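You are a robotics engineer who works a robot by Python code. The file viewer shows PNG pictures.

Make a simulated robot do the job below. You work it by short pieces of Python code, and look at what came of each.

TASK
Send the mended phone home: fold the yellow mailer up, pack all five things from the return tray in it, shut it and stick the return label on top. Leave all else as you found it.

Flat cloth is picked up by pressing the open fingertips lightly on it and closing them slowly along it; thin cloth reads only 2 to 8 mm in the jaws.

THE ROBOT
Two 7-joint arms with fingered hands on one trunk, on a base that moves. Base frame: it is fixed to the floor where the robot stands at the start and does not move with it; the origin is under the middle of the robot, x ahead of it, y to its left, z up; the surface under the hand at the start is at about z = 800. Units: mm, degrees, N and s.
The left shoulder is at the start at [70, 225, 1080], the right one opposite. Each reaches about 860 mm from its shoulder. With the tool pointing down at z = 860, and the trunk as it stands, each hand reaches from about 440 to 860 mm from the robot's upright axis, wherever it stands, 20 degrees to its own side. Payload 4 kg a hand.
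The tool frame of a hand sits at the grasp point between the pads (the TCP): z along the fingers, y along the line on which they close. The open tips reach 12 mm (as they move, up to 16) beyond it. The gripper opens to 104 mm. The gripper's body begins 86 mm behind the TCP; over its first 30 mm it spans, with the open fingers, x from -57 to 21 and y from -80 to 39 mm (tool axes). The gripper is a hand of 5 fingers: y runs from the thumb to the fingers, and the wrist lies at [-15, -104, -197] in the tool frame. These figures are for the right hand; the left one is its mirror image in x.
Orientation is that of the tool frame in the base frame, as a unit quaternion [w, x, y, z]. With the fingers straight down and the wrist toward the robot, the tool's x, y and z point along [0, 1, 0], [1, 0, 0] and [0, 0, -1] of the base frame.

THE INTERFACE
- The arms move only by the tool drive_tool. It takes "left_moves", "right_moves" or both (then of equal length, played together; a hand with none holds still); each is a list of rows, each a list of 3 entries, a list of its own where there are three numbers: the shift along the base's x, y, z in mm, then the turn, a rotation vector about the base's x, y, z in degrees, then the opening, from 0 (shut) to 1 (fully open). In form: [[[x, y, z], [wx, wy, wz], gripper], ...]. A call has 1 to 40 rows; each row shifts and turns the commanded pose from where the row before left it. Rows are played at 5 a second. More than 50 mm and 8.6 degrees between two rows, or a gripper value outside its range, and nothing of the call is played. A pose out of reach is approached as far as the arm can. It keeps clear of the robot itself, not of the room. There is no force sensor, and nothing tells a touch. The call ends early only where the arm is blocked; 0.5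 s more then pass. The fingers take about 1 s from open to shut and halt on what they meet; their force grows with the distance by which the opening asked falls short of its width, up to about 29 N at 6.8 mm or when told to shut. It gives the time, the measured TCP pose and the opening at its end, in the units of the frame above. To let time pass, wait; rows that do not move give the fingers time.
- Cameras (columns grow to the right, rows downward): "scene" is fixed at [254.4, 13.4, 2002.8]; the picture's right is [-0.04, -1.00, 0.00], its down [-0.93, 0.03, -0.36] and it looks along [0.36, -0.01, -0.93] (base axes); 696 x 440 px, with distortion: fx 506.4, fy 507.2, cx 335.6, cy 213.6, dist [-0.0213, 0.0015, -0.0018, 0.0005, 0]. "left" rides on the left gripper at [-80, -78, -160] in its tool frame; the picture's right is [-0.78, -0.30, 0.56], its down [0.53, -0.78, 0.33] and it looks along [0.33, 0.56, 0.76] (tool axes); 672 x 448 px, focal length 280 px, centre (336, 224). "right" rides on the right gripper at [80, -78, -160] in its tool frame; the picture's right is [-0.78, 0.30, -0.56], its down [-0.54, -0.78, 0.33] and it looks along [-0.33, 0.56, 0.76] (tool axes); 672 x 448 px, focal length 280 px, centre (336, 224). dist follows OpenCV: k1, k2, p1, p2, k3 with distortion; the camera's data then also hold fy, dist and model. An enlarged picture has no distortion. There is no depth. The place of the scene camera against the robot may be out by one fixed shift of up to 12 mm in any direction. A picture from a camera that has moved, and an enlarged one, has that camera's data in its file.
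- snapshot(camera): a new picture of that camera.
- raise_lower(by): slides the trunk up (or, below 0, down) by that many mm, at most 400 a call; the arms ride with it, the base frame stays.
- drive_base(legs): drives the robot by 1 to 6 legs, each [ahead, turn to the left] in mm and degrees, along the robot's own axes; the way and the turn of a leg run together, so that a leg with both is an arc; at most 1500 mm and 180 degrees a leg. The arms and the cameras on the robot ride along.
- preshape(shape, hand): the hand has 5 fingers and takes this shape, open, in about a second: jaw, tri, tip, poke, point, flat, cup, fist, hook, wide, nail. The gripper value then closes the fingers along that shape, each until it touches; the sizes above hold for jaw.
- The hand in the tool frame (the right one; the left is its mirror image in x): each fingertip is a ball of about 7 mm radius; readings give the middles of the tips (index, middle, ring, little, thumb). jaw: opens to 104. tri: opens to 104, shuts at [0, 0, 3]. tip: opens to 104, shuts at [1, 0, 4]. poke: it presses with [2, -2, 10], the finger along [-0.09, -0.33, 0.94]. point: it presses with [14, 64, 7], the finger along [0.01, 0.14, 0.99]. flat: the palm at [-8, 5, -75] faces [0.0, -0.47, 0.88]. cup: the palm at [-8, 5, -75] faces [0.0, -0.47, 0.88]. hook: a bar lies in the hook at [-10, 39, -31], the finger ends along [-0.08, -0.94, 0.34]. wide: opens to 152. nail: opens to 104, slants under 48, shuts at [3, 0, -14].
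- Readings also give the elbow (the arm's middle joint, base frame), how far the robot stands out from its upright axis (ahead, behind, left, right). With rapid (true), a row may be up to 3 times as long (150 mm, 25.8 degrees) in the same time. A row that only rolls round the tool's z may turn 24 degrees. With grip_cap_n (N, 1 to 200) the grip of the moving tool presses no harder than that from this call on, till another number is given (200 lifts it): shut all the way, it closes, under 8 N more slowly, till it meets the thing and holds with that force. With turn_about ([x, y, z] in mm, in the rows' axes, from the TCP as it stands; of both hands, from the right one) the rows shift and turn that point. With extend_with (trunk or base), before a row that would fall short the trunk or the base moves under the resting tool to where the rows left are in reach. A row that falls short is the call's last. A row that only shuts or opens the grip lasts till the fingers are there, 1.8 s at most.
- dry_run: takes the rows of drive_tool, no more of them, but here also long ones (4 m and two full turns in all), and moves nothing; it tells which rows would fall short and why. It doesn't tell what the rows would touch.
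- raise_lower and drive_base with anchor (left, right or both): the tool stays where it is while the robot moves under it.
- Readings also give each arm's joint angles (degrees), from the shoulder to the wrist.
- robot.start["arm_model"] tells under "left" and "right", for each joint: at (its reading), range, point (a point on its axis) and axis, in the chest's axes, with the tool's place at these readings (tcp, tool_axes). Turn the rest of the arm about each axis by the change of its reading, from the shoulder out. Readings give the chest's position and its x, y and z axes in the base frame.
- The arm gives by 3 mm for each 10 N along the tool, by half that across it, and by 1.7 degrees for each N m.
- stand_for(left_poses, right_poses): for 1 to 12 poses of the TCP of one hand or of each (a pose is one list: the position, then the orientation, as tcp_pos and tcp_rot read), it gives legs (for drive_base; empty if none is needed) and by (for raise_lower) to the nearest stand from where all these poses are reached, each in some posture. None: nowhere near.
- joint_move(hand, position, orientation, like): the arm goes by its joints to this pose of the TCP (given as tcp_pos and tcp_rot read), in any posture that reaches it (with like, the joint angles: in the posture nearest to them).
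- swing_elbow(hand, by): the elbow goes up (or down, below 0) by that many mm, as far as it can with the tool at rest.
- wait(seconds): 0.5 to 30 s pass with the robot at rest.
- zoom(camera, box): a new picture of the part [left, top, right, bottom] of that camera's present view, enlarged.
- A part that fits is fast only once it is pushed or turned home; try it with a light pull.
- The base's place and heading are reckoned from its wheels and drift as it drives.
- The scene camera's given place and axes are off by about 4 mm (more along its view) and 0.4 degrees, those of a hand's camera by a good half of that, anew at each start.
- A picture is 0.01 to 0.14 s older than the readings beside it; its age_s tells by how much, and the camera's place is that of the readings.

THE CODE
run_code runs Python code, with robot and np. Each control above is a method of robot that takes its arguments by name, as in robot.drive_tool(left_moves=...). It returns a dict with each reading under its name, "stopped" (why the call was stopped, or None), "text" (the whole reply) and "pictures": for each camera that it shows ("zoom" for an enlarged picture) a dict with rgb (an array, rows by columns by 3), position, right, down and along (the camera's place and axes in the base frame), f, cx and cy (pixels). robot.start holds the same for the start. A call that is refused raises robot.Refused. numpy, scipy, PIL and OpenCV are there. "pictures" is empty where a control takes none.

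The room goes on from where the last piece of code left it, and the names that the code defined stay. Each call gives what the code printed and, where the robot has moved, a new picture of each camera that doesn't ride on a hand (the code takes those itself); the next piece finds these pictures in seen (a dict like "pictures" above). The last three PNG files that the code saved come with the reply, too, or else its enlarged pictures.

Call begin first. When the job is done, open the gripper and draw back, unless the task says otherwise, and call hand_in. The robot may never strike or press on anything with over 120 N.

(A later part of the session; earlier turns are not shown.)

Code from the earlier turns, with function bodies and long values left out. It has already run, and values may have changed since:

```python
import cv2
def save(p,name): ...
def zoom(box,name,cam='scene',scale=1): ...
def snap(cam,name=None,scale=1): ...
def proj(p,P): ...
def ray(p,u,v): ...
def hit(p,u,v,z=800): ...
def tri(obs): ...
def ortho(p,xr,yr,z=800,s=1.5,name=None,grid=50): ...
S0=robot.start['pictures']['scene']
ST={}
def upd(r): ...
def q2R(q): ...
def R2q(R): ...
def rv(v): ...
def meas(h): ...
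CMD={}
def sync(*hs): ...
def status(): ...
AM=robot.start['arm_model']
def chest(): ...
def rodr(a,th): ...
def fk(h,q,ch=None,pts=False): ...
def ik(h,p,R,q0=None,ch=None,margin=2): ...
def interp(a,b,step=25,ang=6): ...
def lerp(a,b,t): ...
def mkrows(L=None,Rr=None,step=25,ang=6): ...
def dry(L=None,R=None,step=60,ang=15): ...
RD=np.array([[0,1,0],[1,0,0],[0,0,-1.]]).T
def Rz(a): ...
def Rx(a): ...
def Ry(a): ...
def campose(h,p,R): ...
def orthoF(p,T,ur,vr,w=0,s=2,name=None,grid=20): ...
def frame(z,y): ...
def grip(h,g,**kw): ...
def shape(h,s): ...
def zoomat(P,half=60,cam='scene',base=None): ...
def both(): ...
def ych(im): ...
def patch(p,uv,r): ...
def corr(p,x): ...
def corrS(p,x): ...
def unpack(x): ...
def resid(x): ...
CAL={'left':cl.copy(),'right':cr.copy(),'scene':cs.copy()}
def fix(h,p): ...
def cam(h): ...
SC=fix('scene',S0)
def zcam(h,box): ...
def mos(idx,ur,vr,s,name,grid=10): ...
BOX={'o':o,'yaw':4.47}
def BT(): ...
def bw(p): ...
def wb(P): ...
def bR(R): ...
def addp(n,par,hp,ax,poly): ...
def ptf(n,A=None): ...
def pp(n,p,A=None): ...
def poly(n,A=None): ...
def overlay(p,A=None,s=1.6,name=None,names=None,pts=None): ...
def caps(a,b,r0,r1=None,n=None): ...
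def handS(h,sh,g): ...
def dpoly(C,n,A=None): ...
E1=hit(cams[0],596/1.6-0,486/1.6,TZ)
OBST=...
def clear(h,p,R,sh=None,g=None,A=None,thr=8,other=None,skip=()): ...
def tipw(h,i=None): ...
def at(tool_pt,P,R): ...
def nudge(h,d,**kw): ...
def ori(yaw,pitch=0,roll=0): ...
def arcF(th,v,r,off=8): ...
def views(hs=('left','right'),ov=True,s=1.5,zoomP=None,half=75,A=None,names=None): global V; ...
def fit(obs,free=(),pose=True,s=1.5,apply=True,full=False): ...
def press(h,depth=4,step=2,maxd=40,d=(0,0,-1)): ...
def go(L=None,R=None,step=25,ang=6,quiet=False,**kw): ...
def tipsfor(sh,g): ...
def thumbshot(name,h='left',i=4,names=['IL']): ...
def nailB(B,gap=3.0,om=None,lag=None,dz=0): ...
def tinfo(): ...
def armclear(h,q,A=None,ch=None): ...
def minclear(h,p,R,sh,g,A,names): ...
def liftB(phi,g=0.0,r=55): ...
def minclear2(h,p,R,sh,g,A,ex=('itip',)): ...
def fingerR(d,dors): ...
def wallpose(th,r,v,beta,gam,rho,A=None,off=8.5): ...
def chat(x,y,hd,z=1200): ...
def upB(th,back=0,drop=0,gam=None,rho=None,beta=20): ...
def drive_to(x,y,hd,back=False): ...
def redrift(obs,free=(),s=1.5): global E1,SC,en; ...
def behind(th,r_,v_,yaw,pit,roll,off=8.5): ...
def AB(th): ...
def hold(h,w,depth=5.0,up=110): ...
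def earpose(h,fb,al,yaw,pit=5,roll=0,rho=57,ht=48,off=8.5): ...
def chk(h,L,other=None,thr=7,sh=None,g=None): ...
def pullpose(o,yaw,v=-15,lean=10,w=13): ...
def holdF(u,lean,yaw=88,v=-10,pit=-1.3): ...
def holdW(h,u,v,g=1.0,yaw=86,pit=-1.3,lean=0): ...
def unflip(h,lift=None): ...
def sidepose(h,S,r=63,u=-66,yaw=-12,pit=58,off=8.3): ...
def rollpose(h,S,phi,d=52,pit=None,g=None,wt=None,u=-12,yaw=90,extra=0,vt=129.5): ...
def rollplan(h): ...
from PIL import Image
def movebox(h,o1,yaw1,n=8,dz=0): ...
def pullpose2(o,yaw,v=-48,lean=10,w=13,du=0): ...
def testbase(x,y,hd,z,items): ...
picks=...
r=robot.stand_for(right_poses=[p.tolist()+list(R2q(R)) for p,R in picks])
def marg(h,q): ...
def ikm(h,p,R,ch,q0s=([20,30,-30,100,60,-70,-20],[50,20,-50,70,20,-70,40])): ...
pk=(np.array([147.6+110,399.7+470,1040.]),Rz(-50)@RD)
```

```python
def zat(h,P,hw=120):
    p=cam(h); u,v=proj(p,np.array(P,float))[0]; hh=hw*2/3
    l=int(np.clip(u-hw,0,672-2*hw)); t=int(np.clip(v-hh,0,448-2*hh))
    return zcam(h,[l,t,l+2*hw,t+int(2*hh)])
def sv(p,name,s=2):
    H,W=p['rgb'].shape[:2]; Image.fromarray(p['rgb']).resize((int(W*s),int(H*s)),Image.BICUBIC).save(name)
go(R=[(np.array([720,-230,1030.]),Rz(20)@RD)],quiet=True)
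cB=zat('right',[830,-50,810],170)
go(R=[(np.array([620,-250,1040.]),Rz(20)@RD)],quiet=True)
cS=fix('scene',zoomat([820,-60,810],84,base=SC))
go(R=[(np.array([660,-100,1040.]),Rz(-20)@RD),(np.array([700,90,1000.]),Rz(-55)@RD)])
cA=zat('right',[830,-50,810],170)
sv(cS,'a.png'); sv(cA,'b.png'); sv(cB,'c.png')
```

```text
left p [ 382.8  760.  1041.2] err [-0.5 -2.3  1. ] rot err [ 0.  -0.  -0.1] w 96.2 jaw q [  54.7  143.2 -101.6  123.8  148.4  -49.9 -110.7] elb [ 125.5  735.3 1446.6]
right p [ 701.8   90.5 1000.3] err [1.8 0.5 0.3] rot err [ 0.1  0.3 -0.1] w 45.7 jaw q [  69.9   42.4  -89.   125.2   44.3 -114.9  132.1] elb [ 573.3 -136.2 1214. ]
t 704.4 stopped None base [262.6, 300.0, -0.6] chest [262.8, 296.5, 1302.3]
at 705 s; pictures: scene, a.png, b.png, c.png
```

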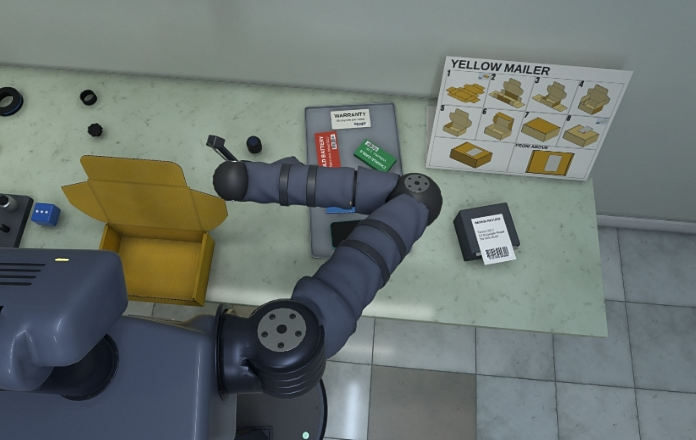

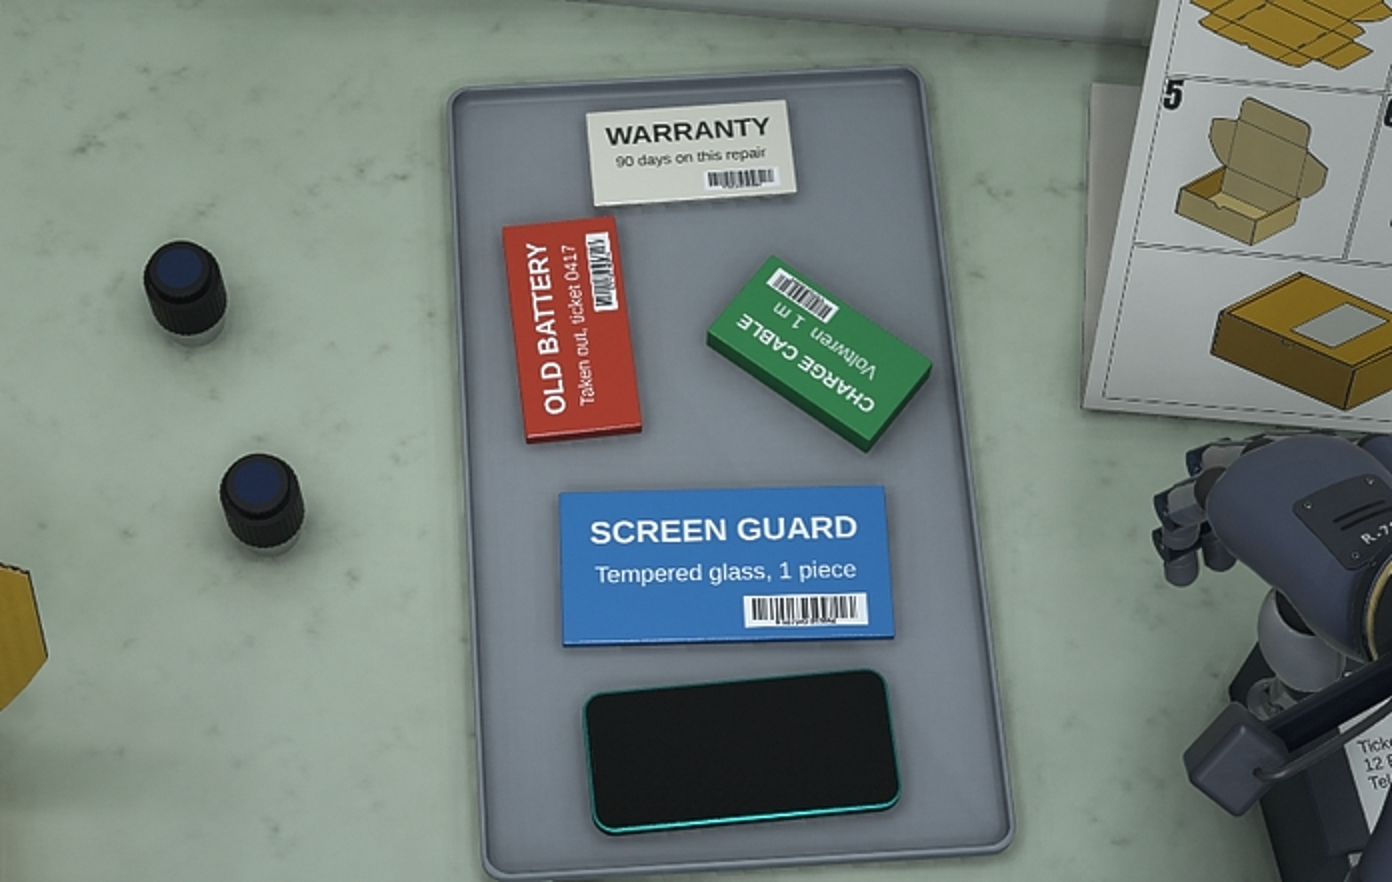

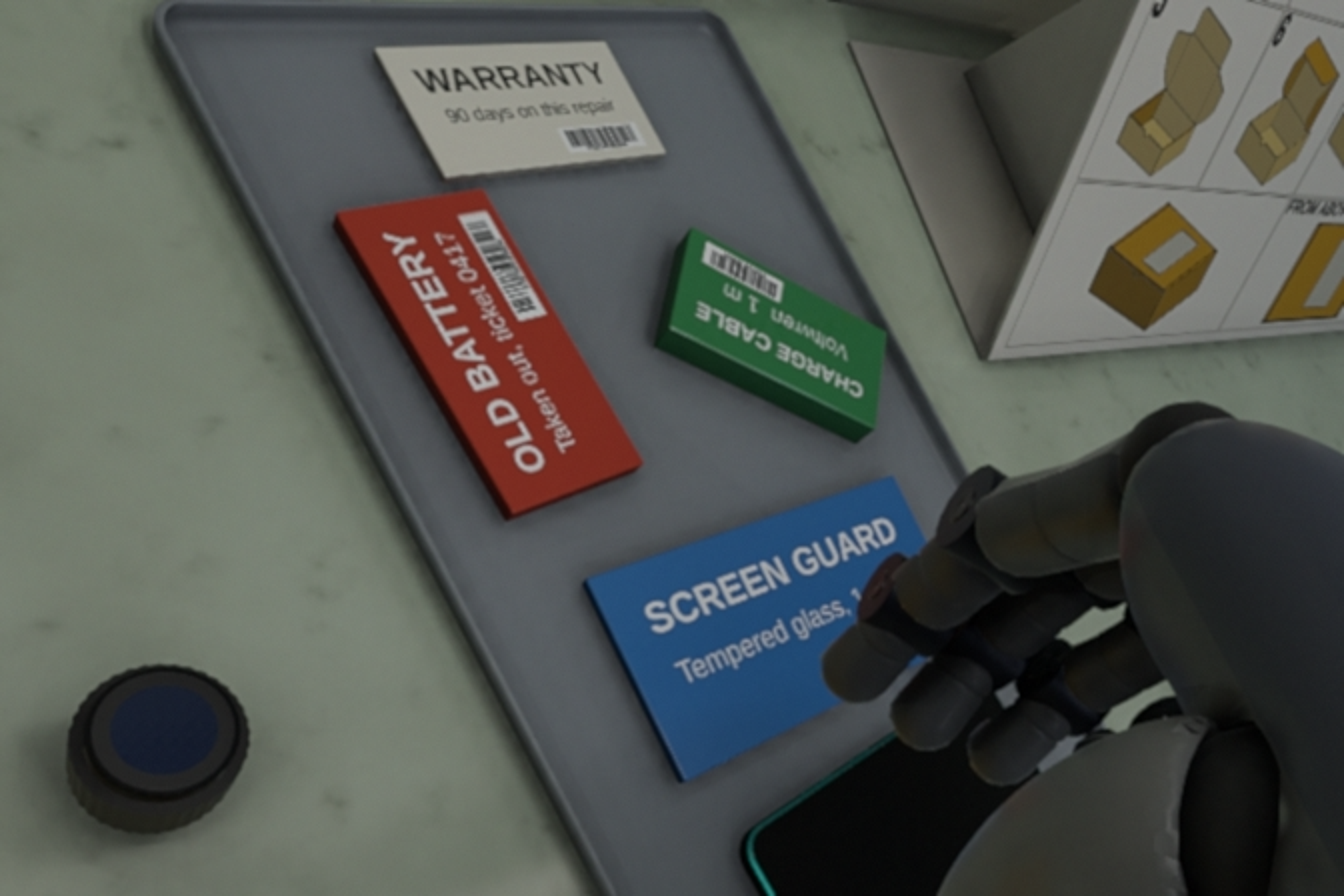

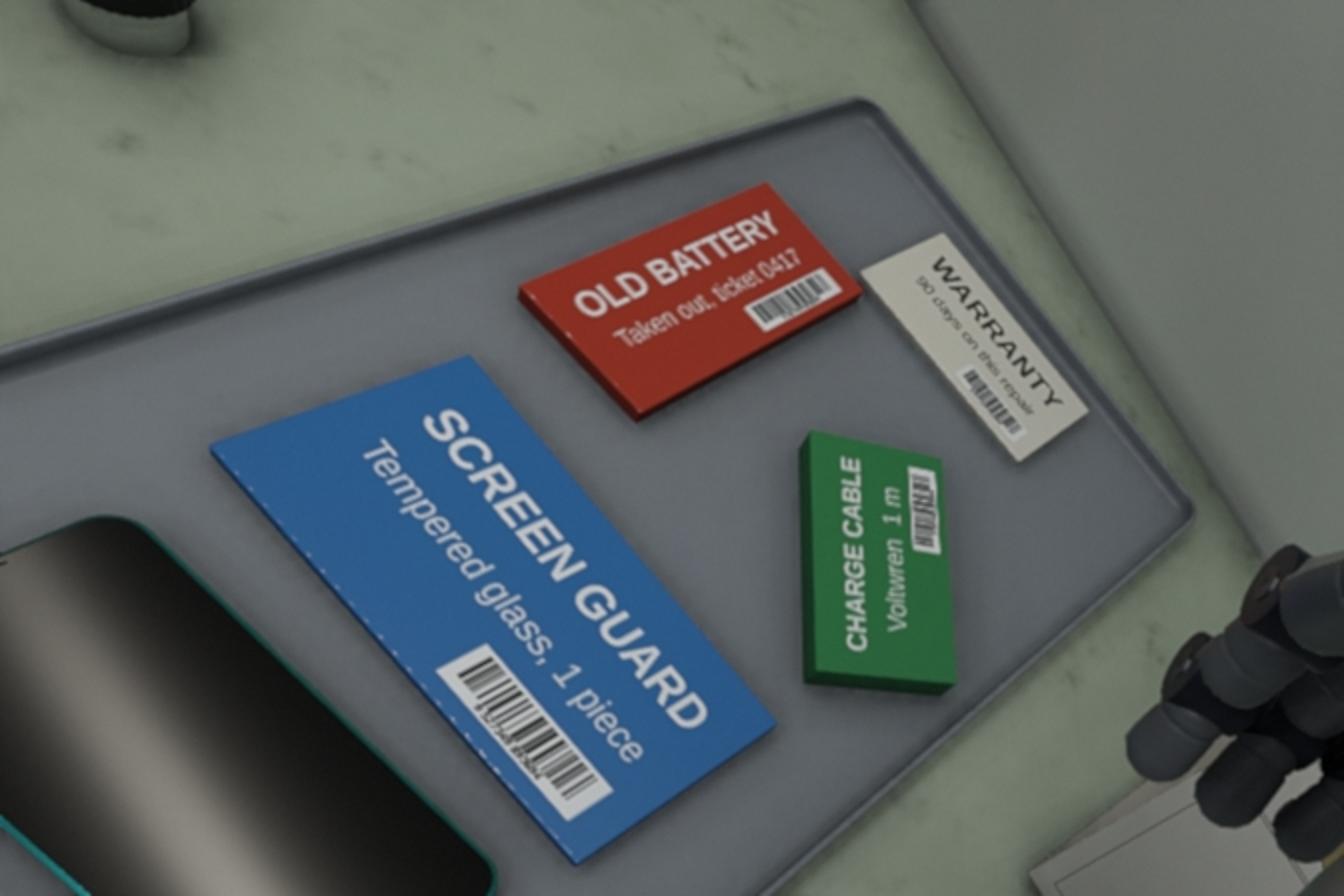

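```python
PX={'war':[((586,113),(377,47),(943,233)),((786,99),(606,41),(1089,411)),((796,191),(665,153),(1021,459)),((594,205),(445,177),(862,272))],
'bat':[((503,227),(338,212),(768,183)),((614,216),(483,190),(861,288)),((642,426),(641,463),(641,414)),((526,437),(512,512),(521,287))],
'cab':[((773,255),(693,229),(941,458)),((932,364),(887,331),(956,683)),((871,442),(874,427),(818,671)),((708,330),(670,330),(813,431))],
'gua':[((559,492),(589,579),(470,355)),((884,486),(891,476),(776,726)),((895,636),None,(578,861)),((563,642),(686,779),(211,444))],
'bot':[((526,444),(507,520),(518,298)),((707,343),(655,343),(799,446)),((563,647),(680,781),(210,451)),((594,209),(442,181),(859,276))]}
hp=lambda px,s=2:((px[0]+0.5)/s-0.5,(px[1]+0.5)/s-0.5)
pts=[];rs=[]
for k,L in PX.items():
    for s_,a_,b_ in L:
        if a_ is None: continue
        X,e=tri([(cA,*hp(a_)),(cB,*hp(b_))]); Xs=hit(cS,*hp(s_),z=X[2]); pts.append(X); rs.append(Xs)
        print(k,np.round(X,1),np.round(e,1),'scene diff',np.round(X-Xs,1)[:2])
pts=np.array(pts); rs=np.array(rs); print((pts-rs).mean(0))
```

```text
war [1012.   -14.   810.4] [1.3 1.3] scene diff [ 0.9 -4. ]
war [1015.3 -118.4  810.4] [1.2 1.2] scene diff [ 0.2 -3.9]
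war [ 960.7 -119.7  810.1] [0.1 0.1] scene diff [ 0.6 -3.9]
war [957.7 -15.7 809.1] [0.6 0.6] scene diff [ 0.8 -3.8]
bat [944.4  31.5 813.4] [0.9 0.9] scene diff [ 0.9 -3.5]
bat [946.9 -24.2 814.9] [0.9 0.9] scene diff [ 0.2 -2.5]
bat [829.5 -33.2 812. ] [0.7 0.7] scene diff [ 0.4 -2.9]
bat [825.5  23.8 812.5] [0.7 0.7] scene diff [ 0.3 -3.4]
cab [ 916.7 -103.4  821.4] [0.4 0.4] scene diff [-0.2 -2.9]
cab [ 853.  -179.2  821.9] [1.1 1.1] scene diff [ 1.  -4.1]
cab [ 812.7 -144.9  820. ] [0.9 0.9] scene diff [ 1.1 -3.2]
cab [876.3 -69.2 820.1] [0. 0.] scene diff [-0.3 -3.8]
gua [794.7   8.3 811.3] [0.5 0.5] scene diff [-0.6 -3.8]
gua [ 791.9 -151.1  809.1] [0.9 0.9] scene diff [-0.8 -3.5]
gua [716.1  10.1 811.4] [0.4 0.4] scene diff [-0.3 -3. ]
bot [825.1  23.7 806.3] [0.7 0.7] scene diff [ 0.7 -3.6]
bot [876.4 -68.3 807.8] [1.2 1.2] scene diff [ 0.6 -2.9]
bot [716.   10.3 807.1] [0.8 0.8] scene diff [ 0.5 -2.9]
bot [957.9 -15.5 806.1] [0.8 0.8] scene diff [ 1.5 -3.6]
[ 0.4 -3.4 -0. ]
at 705 s; pictures: none, as the robot has not moved
```

```python
def shiftworld(d):
    global SC,E1
    d=np.array([d[0],d[1],0.]); CAL['scene']=np.array(CAL['scene'],float); CAL['scene'][:3]+=d; SC=fix('scene',S0); E1=E1+d; BOX['o']=BOX['o']+d
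    for n,(c,r,z) in OBST.items(): OBST[n]=([c[0]+d[0],c[1]+d[1]],r,z)
shiftworld([0.4,-3.4]); cS['position']=cS['position']+[0.4,-3.4,0]
ZT={'war':809.8,'bat':813,'cab':820.7,'gua':810.8}; IT={}
for k in ZT:
    C=np.array([hit(cS,*hp(s_),z=ZT[k]) for s_,_,_ in PX[k]]); c=C.mean(0)
    e1=((C[1]-C[0])+(C[2]-C[3]))/2; e2=((C[0]-C[3])+(C[1]-C[2]))/2
    if np.linalg.norm(e1)<np.linalg.norm(e2): e1,e2=e2,e1
    yaw=(np.degrees(np.arctan2(e1[1],e1[0]))+90+60)%180-60
    IT[k]=dict(c=c,L=np.linalg.norm(e1),W=np.linalg.norm(e2),yaw=yaw,t=ZT[k]-806.3); print(k,{a:np.round(b,1) for a,b in IT[k].items()})
H_=lambda px: hit(cS,*hp(px),z=815)
f1,f2,n1,n2=H_((603,693)),H_((868,670)),H_((612,828)),H_((880,805)); l1,l2,r1,r2=H_((584,712)),H_((594,815)),H_((886,688)),H_((899,790))
d=(f1-f2)+(n1-n2); d/=np.linalg.norm(d); n_=np.array([d[1],-d[0],0])
c=n_*np.mean([p@n_ for p in (f1,f2,n1,n2)])+d*np.mean([p@d for p in (l1,l2,r1,r2)])+[0,0,815]
IT['pho']=dict(c=c,L=((l1+l2-r1-r2)/2)@d,W=((f1+f2-n1-n2)/2)@n_,yaw=np.degrees(np.arctan2(n_[1],n_[0])),t=8.7); print(IT['pho'])
print('rim',[np.round(hit(cS,*hp(p),z=812)) for p in [(450,95),(918,72),(1013,840),(487,870)]])
go(R=[(np.array([720,-60,980.]),Rz(0)@RD)],quiet=True)
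shape('right','tri')
TT={}
for g in (1,0.85,0.7,0.55,0.4):
    grip('right',g); p,R=meas('right'); TT[g]=(tipw('right')-p)@R; print(g,ST['right_width'] if 'right_width' in ST else '',np.round(TT[g],1).tolist())
status()
```

```text
war {'c': array([986.3, -66.5, 809.8]), 'L': np.float64(104.3), 'W': np.float64(55.1), 'yaw': np.float64(2.1), 't': np.float64(3.5)}
bat {'c': array([886.7,  -0.9, 813. ]), 'L': np.float64(119.3), 'W': np.float64(57.2), 'yaw': np.float64(93.9), 't': np.float64(6.7)}
cab {'c': array([ 864.8, -124.1,  820.7]), 'L': np.float64(99.5), 'W': np.float64(53.6), 'yaw': np.float64(-40.7), 't': np.float64(14.4)}
gua {'c': array([754.6, -70.5, 810.8]), 'L': np.float64(159.4), 'W': np.float64(79.0), 'yaw': np.float64(-1.4), 't': np.float64(4.5)}
{'c': array([658.1, -71.8, 815. ]), 'L': np.float64(143.45967865120082), 'W': np.float64(67.1688162853605), 'yaw': np.float64(2.6981604449233543), 't': 8.7}
rim [array([1024.,   57.,  812.]), array([1028., -188.,  812.]), array([ 609., -196.,  812.]), array([605.,  49., 812.])]
1 98.0 [[9.0, 57.9, 3.2], [-9.4, 59.2, 3.4], [-25.2, -6.4, -55.4], [-36.0, -8.2, -61.0], [0.5, -60.4, 0.7]]
0.85 88.3 [[9.0, 51.6, 4.8], [-8.2, 51.0, 4.7], [-25.2, -6.4, -55.4], [-36.8, -7.9, -61.0], [0.2, -52.3, 3.0]]
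0.7 72.7 [[8.6, 42.2, 3.0], [-9.1, 44.0, 4.1], [-25.2, -6.4, -55.4], [-36.5, -8.8, -61.9], [0.2, -42.6, 2.8]]
0.55 56.1 [[8.1, 34.8, 3.9], [-8.8, 34.3, 4.5], [-25.2, -6.4, -55.4], [-35.7, -7.4, -62.3], [0.9, -35.9, 3.5]]
0.4 40.2 [[8.0, 28.1, 3.4], [-9.0, 26.2, 3.4], [-25.2, -6.4, -55.4], [-35.7, -7.4, -62.3], [-0.5, -28.1, 2.5]]
left p [ 383.5  762.2 1039.2] err [ 0.2 -0.1 -1. ] rot err [ 0.  -0.  -0.1] w 96.2 jaw q [  54.7  143.  -101.7  123.8  148.3  -49.7 -110.8] elb [ 126.6  736.2 1439.7]
right p [721.6 -58.7 980.1] err [1.6 1.3 0.1] rot err [ 0.   0.  -0.2] w 40.2 tri q [ 74.8  83.  -99.  122.5  41.3 -46.8  60.1] elb [ 386.9 -255.4 1282.9]
t 715.4 stopped None base [262.6, 300.0, -0.6] chest [263.7, 297.6, 1302.9]
at 715 s; pictures: scene
```

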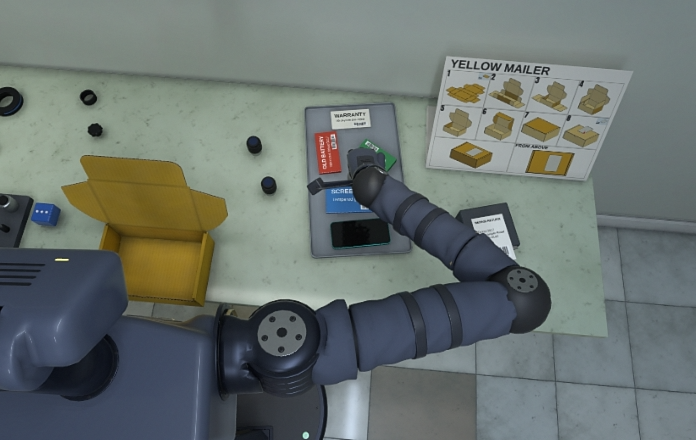

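```python
go(R=[(np.array([720,-60,1040.]),Rz(0)@RD)],quiet=True)
upd(robot.raise_lower(by=-110)); sync()
FZ=806.3
def gpose(c,yaw,zbot,pit=0.7): return (np.array([c[0],c[1],zbot+7+3.5]),Rz(yaw)@Ry(-pit)@RD)
def up(w,dz): return (w[0]+[0,0,dz],)+tuple(w[1:])
it=IT['pho']; pk=gpose(it['c']+[2,0,0],it['yaw'],FZ)
pl=gpose(bw([2,0,0]),BOX['yaw'],804)
path=[up(pk,70),pk,up(pk,70),(np.array([660,60,915.]),pk[1]),(bw([-5,-200,120]),pl[1]),up(pl,110),pl]
dry(R=path)
print(clear('right',*pl,sh='jaw',g=0.8,thr=12))
status()
views(hs=(),zoomP=bw([0,0,40]),half=70)
```

```text
19 right hand would fall short: row 10, 11, 12, 13, 14, 15, 16, 17, 18 (row 10: joint 4 at its end (1 is at the shoulder); short by 41.0 mm and 2.0 degrees; another posture of the arm reaches the last pose; with extend_with the robot looks for a place from which the rows are in reach)
right fingertips at the last pose, as now bent (base frame): [[618.0, 419.0, 811.0], [616.0, 403.0, 811.0], [579.0, 391.0, 870.0], [577.0, 380.0, 877.0], [562.0, 418.0, 812.0]]
['base:idist 7', 'base:itip 1', 'base:mdist 6', 'base:mtip 0', 'base:rdist 11', 'base:rtip 4', 'base:thumb 7', 'base:ttip 0', 'B:mdist 9', 'B:mprox 8', 'table:idist 9', 'table:itip 3', 'table:mdist 8', 'table:mtip 2', 'table:rtip 6', 'table:thumb 9', 'table:ttip 2']
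left p [382.  762.  930.4] err [0. 0. 0.] rot err [0. 0. 0.] w 96.2 jaw q [  54.7  143.1 -101.7  123.8  148.4  -49.8 -110.8] elb [ 126.6  735.1 1334.1]
right p [721.5 -58.9 930.4] err [0. 0. 0.] rot err [0. 0. 0.] w 40.6 tri q [ 83.1  86.  -95.9 126.   53.  -53.7  52.4] elb [ 370.8 -256.2 1184.5]
t 720.5 stopped None base [262.6, 300.0, -0.6] chest [263.6, 296.7, 1193.6]
at 721 s; pictures: scene, scene.png
```

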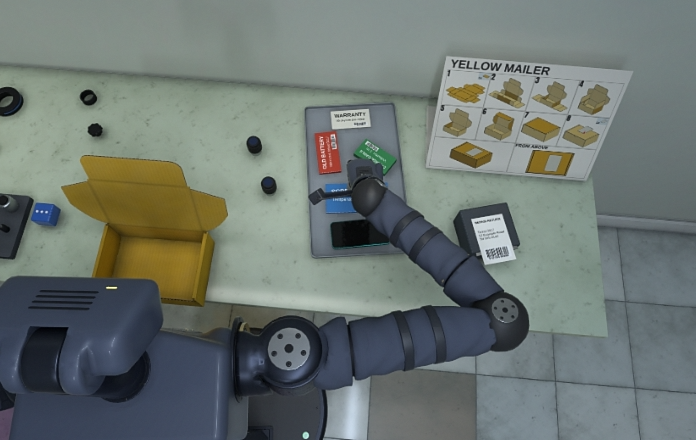

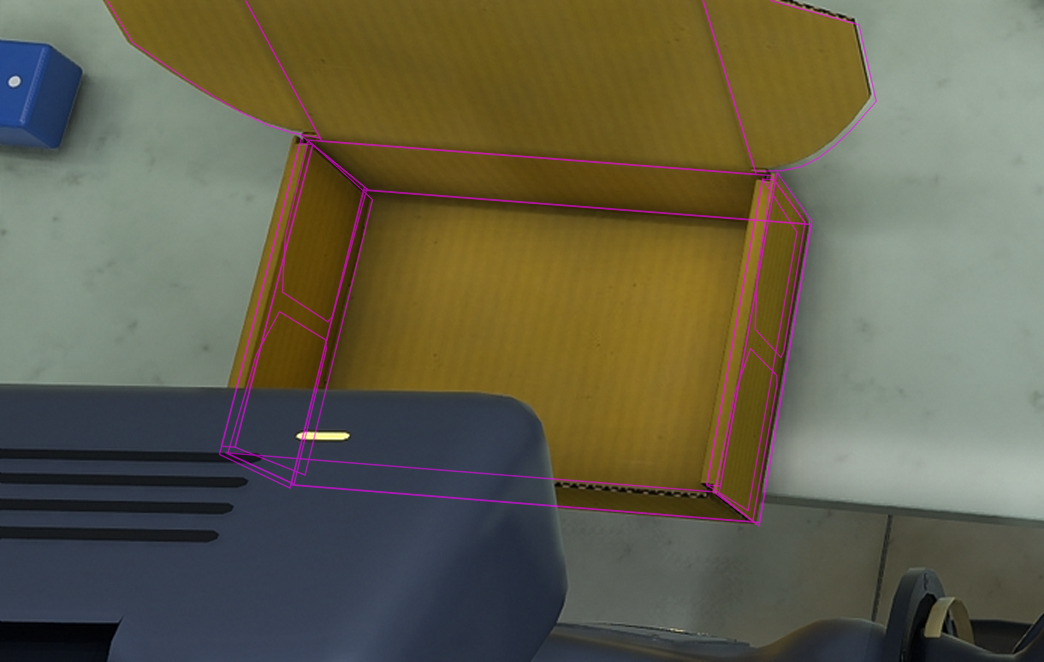

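```python
path=[up(pk,70),pk,up(pk,70),(np.array([680,50,905.]),pk[1]),(bw([5,-210,115]),pl[1]),up(pl,105),pl]
for z in (1250,1300,1350):
    ch=chat(262.6,300,-0.6,z); q=np.array([20,30,-30,110,20,-70,20.]); out=[]
    prev=path[0]
    for w in path[1:]:
        for t in (0.5,1):
            x=lerp(prev,w,t); q,e=ik('right',x[0],x[1],q0=q,ch=ch); out.append((round(e),round(marg('right',q))))
        prev=w
    print(z,out,q.round())
upd(robot.raise_lower(by=110)); sync()
dry(R=path)
```

```text
1250 [(0, 22), (0, 26), (0, 22), (0, 18), (0, 13), (0, 10), (8, 2), (15, 2), (0, 2), (0, 4), (0, 12), (0, 15)] [  4.  -8. -67. 100. -35. -96.  66.]
1300 [(0, 29), (0, 34), (0, 29), (0, 24), (0, 19), (0, 16), (0, 7), (0, 5), (0, 14), (0, 9), (0, 16), (0, 17)] [  6.  -6. -69.  93. -33. -90.  73.]
1350 [(0, 37), (0, 43), (0, 37), (0, 31), (0, 26), (0, 23), (0, 14), (0, 12), (0, 22), (0, 10), (0, 12), (0, 13)] [ -4. -10. -58.  84. -44. -75.  69.]
20 every row is in reach
right fingertips at the last pose, as now bent (base frame): [[617.0, 421.0, 812.0], [615.0, 404.0, 812.0], [578.0, 392.0, 871.0], [575.0, 382.0, 878.0], [560.0, 420.0, 813.0]]
at 725 s; pictures: scene
```

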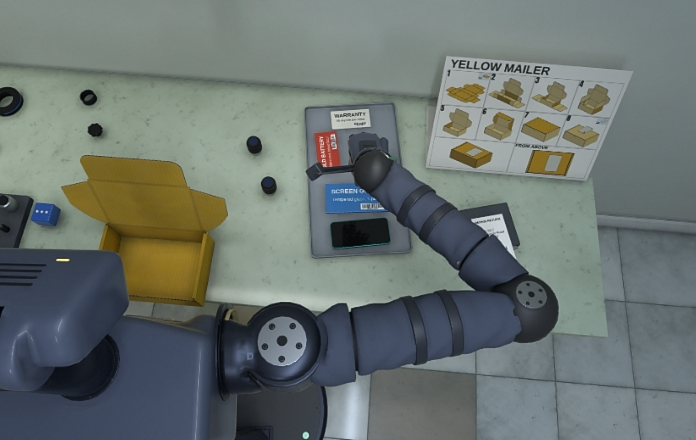

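```python
BOX['o']=BOX['o']+[0,2,0]
def rect(it,z=None):
    R=Rz(it['yaw']); c=it['c'] if z is None else np.r_[it['c'][:2],z]
    return np.array([c+R@[a*it['W']/2,b*it['L']/2,0] for a,b in ((1,1),(1,-1),(-1,-1),(-1,1))])
def showit(h='right',name='a.png',P=None,hw=None,s=2,its=None):
    p=cam(h) if hw is None else zat(h,P if P is not None else meas(h)[0],hw)
    im=cv2.resize(p['rgb'],None,fx=s,fy=s,interpolation=cv2.INTER_CUBIC)
    for k,it in IT.items():
        if its and k not in its: continue
        Q=rect(it)
        if (((Q-p['position'])@p['along'])<20).any(): continue
        uv=(proj(p,Q)+0.5)*s-0.5; cv2.polylines(im,[np.round(uv*8).astype(np.int32)],True,(255,0,255),1,cv2.LINE_AA,3)
    Image.fromarray(im).save(name); return p
go(R=[up(pk,90)+(0.76,),up(pk,14)],step=15)
print(np.round(tipw('right')[[0,1,4]],1))
p=showit(hw=170)
```

```text
left p [ 382.7  761.8 1041. ] err [-0.7  0.5  0.9] rot err [0. 0. 0.] w 96.2 jaw q [  54.5  143.3 -101.5  123.9  148.5  -49.9 -110.8] elb [ 129.8  737.5 1445.1]
right p [658.8 -71.1 832.5] err [-1.3  0.7  1.7] rot err [-0.2 -0.1  0.2] w 80.3 tri q [  56.6   78.  -109.7  112.9   -1.1  -32.4   92.4] elb [ 398.5 -249.2 1247.6]
t 730.4 stopped None base [262.6, 300.0, -0.6] chest [263.5, 297.6, 1299.9]
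[[703.9 -60.4 829.3]
 [705.3 -77.7 829.2]
 [611.2 -73.6 829. ]]
at 731 s; pictures: scene, a.png
```

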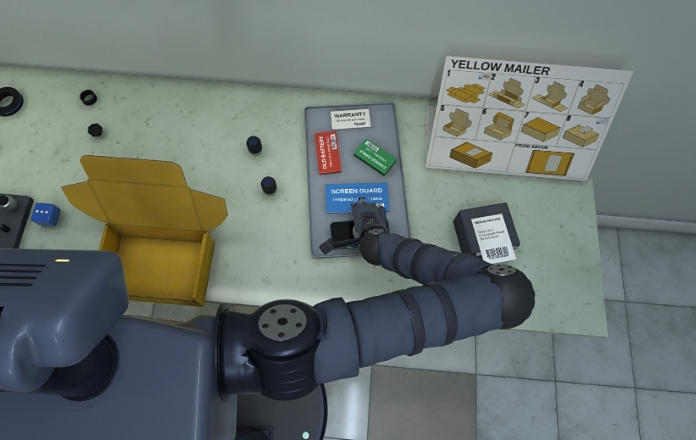

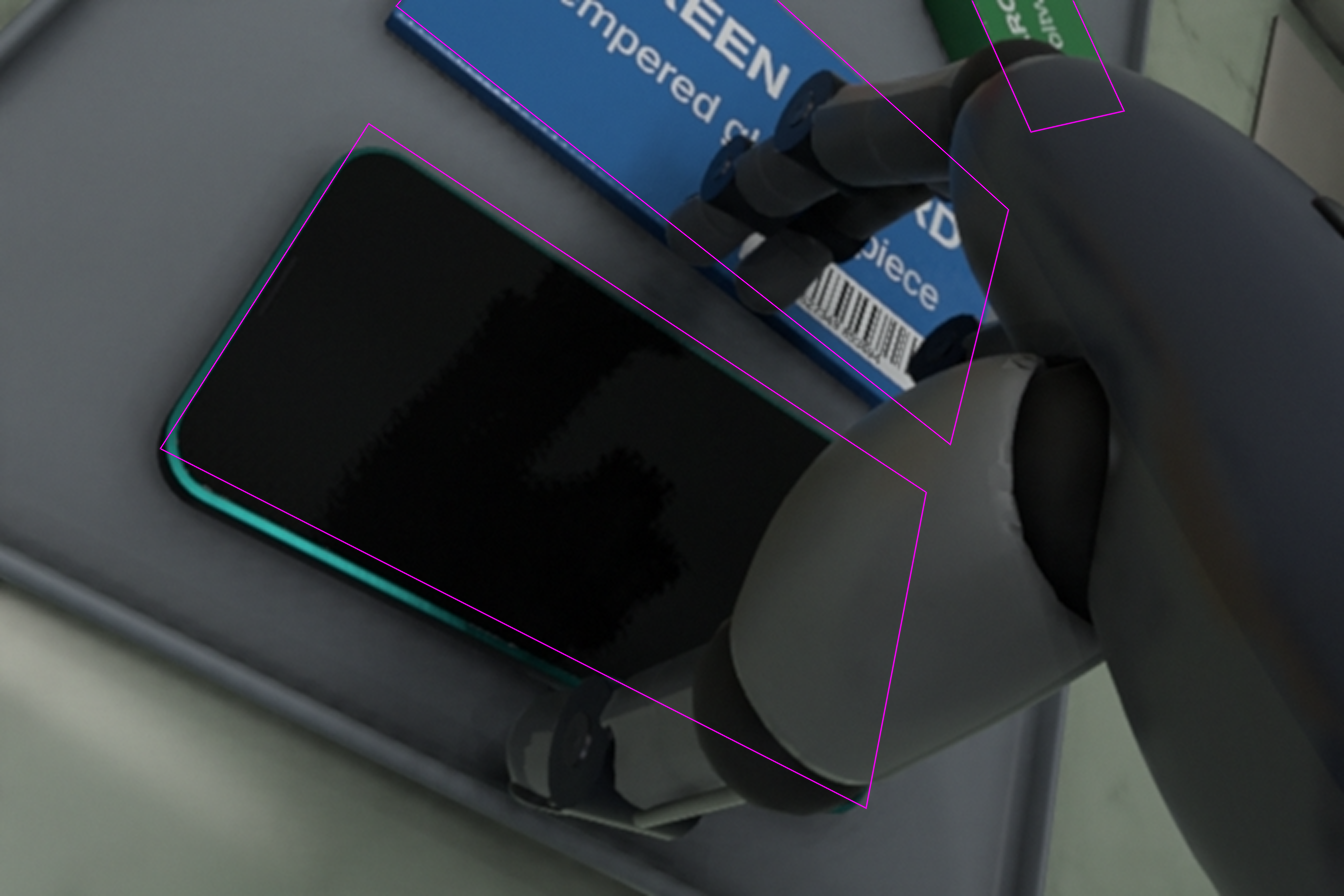

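```python
go(R=[up(pk,1.5)],step=4,quiet=True)
for i in range(4):
    e=meas('right')[0]-CMD['right'][0]; print(np.round(e,1),np.round(tipw('right')[[0,1,4]],1).tolist())
    if e[2]>1.6 and i>0: break
    nudge('right',np.array([0,0,-1.]),quiet=True)
grip('right',0,grip_cap_n=12)
print(ST['right_width'],np.round(tipw('right')[[0,1,4]],1).tolist())
p,R=CMD['right']
go(R=[(p+[0,0,25],R)],step=5)
print(np.round(tipw('right')[[0,1,4]],1).tolist())
p=showit(hw=170,its=['gua'])
```

```text
[ 0.4 -0.5  1.9] [[705.6, -61.6, 817.0], [707.0, -78.9, 816.9], [612.9, -74.8, 816.7]]
[ 1.1 -0.4  2.6] [[706.3, -61.5, 816.6], [707.7, -78.8, 816.5], [613.6, -74.7, 816.5]]
59.6 [[693.9, -59.6, 817.7], [696.3, -78.1, 819.0], [621.1, -72.6, 818.1]]
left p [ 383.9  762.7 1040.2] err [0.5 1.4 0.1] rot err [0. 0. 0.] w 96.2 jaw q [  54.5  143.3 -101.5  123.9  148.5  -49.9 -110.8] elb [ 129.8  737.5 1445.1]
right p [659.3 -72.9 843.9] err [-0.8 -1.1  1.6] rot err [-0.2 -0.3  0.1] w 50.1 tri q [  57.4   79.5 -108.9  114.6    1.7  -32.6   89.4] elb [ 389.5 -248.9 1256. ]
t 737.3 stopped None base [262.6, 300.0, -0.6] chest [262.6, 297.9, 1301.5]
[[689.2, -63.0, 840.4], [692.4, -80.3, 840.1], [624.2, -73.7, 839.7]]
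at 738 s; pictures: scene, a.png
```

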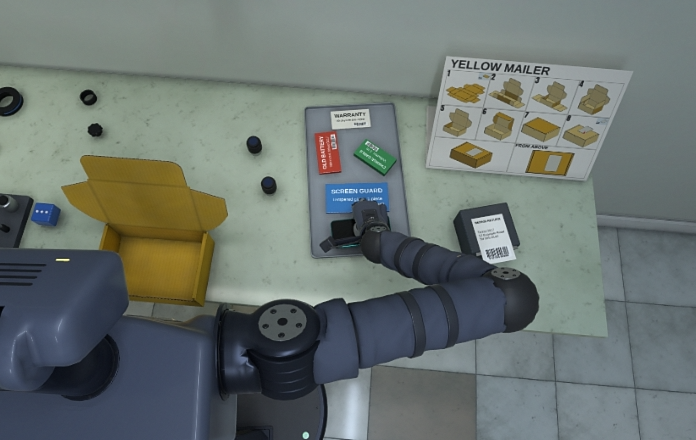

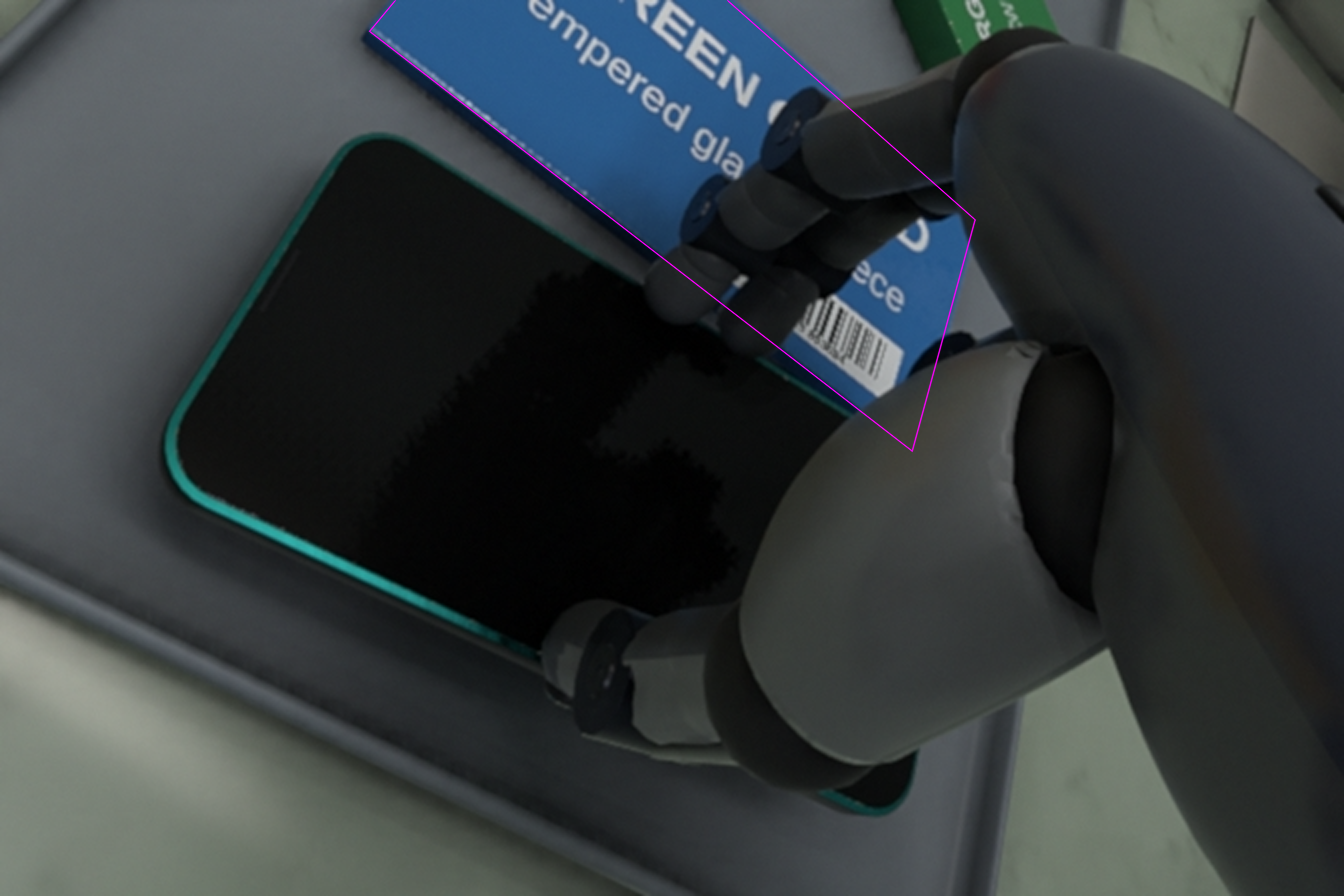

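```python
zs=fix('scene',zoomat([680,-70,810],45,base=SC)); sv(zs,'b.png',1.5)
p1=zat('right',[660,-72,815],170)
# where do the phone's left corners lie if on the tray?
for px in ((168,450),(375,135)): print(np.round(hit(p1,*hp(px),z=815),1))
print(ST['right_width'])
upd(robot.wait(seconds=1)); print(ST['right_width'])
```

```text
[616.5   3.  815. ]
[680.2   6.8 815. ]
50.1
50.1
at 742 s; pictures: scene, b.png
```

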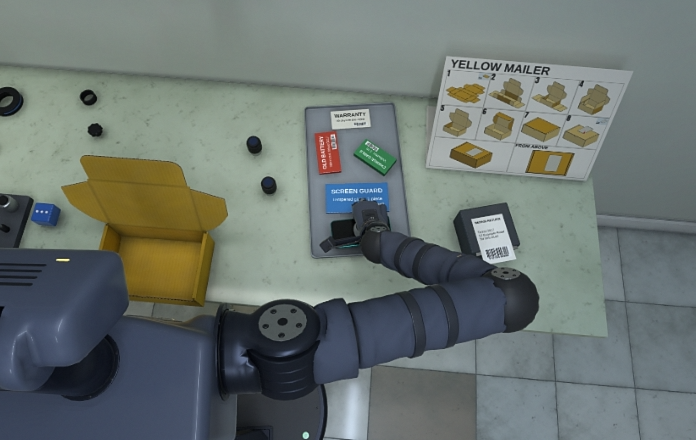

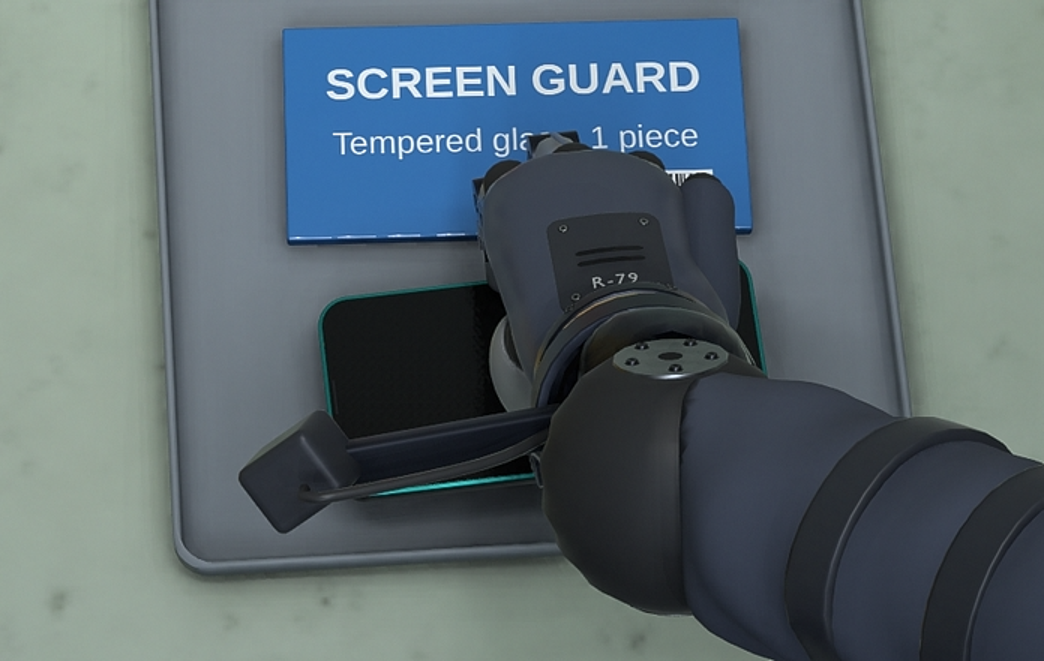

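```python
sv(p1,'a.png',2)
print(np.round(hit(p,*hp((168,450)),z=815),1),np.round(hit(p,*hp((375,135)),z=815),1))
print(tri([(p,*hp((358,138))),(zs,*hp((326,303),1.5))]))
```

```text
[625.4  -4.7 815. ] [694.9  -2.5 815. ]
(array([690. ,  -1.3, 818.2]), [np.float64(1.1629028750380037), np.float64(1.1629028750380122)])
at 742 s; pictures: a.png
```

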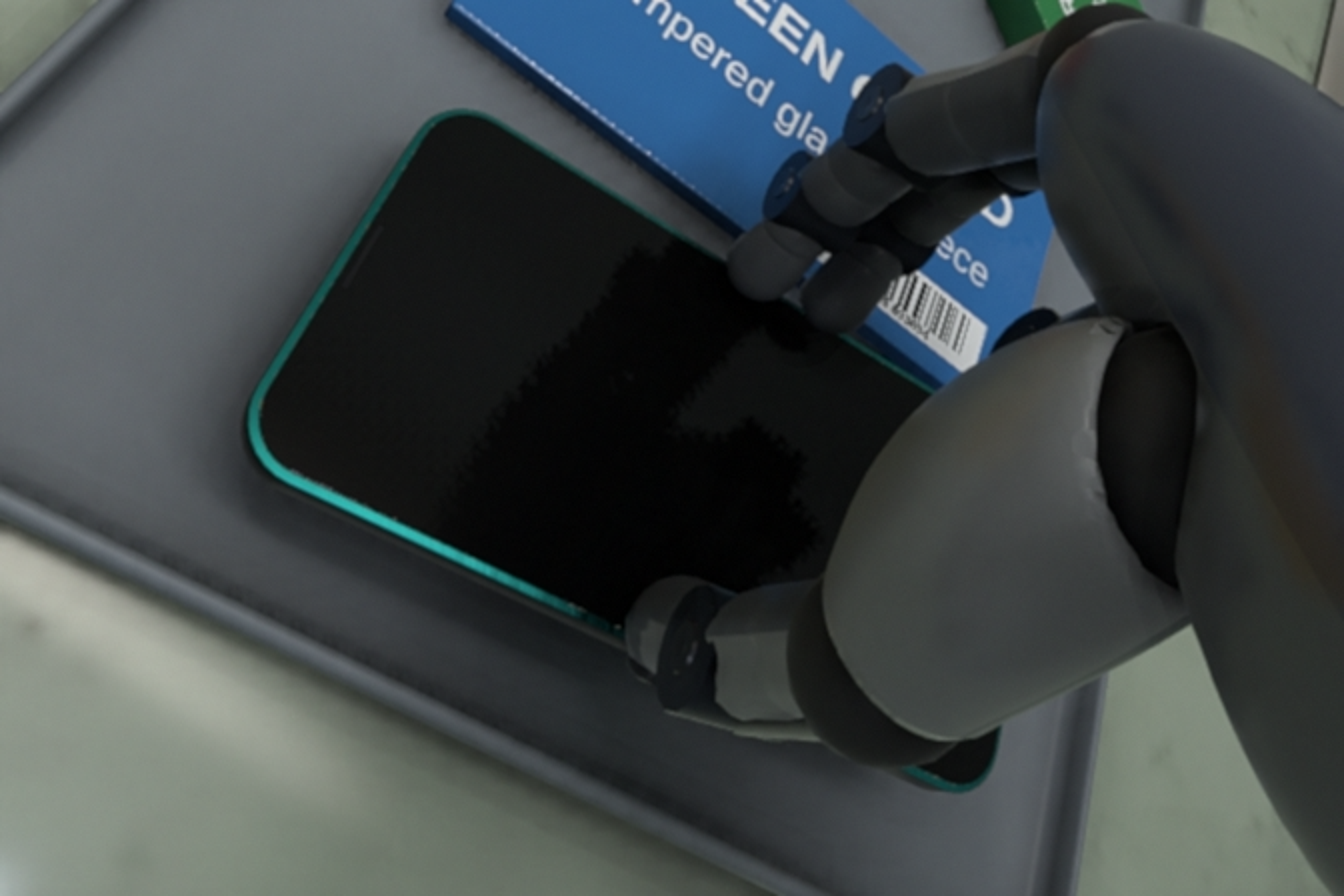

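```python
def plane(p,a,b,s):
    n=np.cross(ray(p,*hp(a,s)),ray(p,*hp(b,s))); n/=np.linalg.norm(n); return n,n@p['position']
def edge3(P1,P2,ys=(-10,-70,-130),ax=1):
    for y in ys:
        e=np.zeros(3); e[ax]=1
        print(np.round(np.linalg.solve(np.array([P1[0],P2[0],e]),[P1[1],P2[1],y]),1),end=' ')
    print()
edge3(plane(zs,(345,297),(488,283),1.5),plane(p1,(500,120),(935,388),2))
edge3(plane(zs,(368,494),(530,476),1.5),plane(p1,(290,478),(580,610),2))
edge3(plane(zs,(288,239),(470,235),1.5),plane(p1,(455,5),(730,215),2))
```

```text
[685.5 -10.  835.3] [687.  -70.  841.1] [ 688.5 -130.   846.9] 
[616.3 -10.  835.6] [622.6 -70.  829.1] [ 629.  -130.   822.5] 
[714.8 -10.  814.3] [713.2 -70.  815.2] [ 711.7 -130.   816.1]
at 742 s; pictures: none, as the robot has not moved
```

```python
p0=zcam('right',[100,120,440,346])
nudge('right',np.array([0,10,0.]),quiet=True)
p2=zcam('right',[100,120,440,346])
Image.fromarray(np.vstack([p0['rgb'],p2['rgb']])).resize((1008,1344)).save('a.png')
print(ST['right_width'])
```

```text
50.1
at 745 s; pictures: scene, a.png
```

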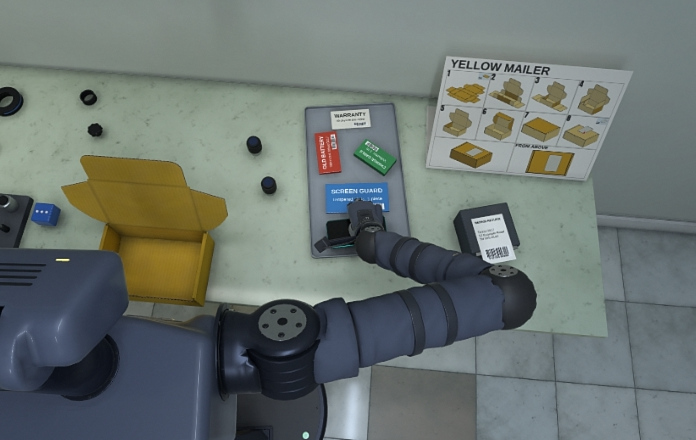

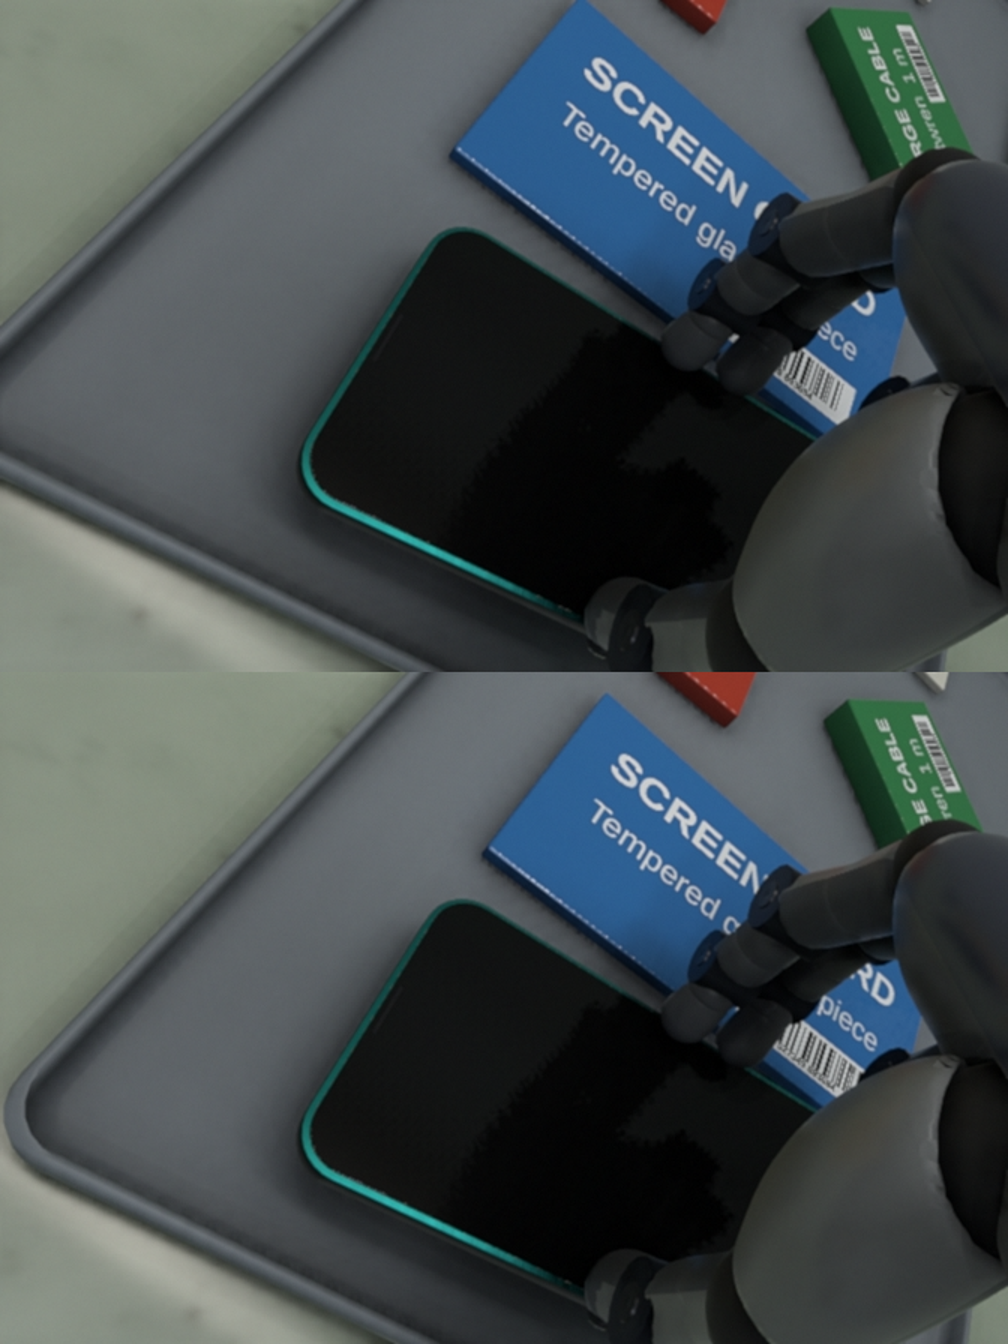

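```python
def fkerr(h):
    p,R=fk(h,np.array(ST[h+'_joint angles'],float)); return p-CMD[h][0]
p,R=CMD['right']
go(R=[(p+[-2,-10,-8],R)],step=3,quiet=True)
for i in range(10):
    nudge('right',np.array([0,0,-1.5]),quiet=True)
    e=meas('right')[0]-CMD['right'][0]; print(round(CMD['right'][0][2],1),np.round(e,1),np.round(fkerr('right'),1),ST['right_width'],np.round(tipw('right')[[0,1,4],2],1))
    if e[2]>3.6 or ST['right_width']>57: break
p=showit(hw=170,its=['gua'])
```

```text
832.8 [-1.5 -0.6  1.8] [-2.4  0.1  1.3] 0.0 [828.9 829.5 831.2]
831.3 [-0.8  0.7  2.3] [-1.9  0.4  1.7] 0.0 [829.  830.6 831.2]
829.8 [0.2 1.2 1.2] [-1.9  1.   1.8] 0.0 [826.4 828.  828.6]
828.3 [0.6 0.3 2.3] [-0.9 -0.   2. ] 0.0 [826.  827.6 828.2]
826.8 [0.1 0.3 1.2] [-1.1  0.4  1.2] 0.0 [823.4 825.  825.6]
825.3 [ 0.5 -0.3  1.6] [-1.9 -0.2  1.8] 0.0 [822.3 823.9 824.5]
823.8 [-0.2 -0.8  1.4] [-1.2 -0.3  2. ] 0.0 [820.6 822.2 822.8]
822.3 [-1.6  1.   1.2] [-1.5  0.4  1.9] 0.0 [818.9 820.5 821.1]
820.8 [-1.2  1.5  2.4] [-1.1  1.5  3.3] 0.0 [818.6 820.2 820.8]
819.3 [ 0.2 -0.1  3.7] [-0.5  1.2  5.2] 0.0 [818.4 820.  820.6]
at 754 s; pictures: scene, a.png
```

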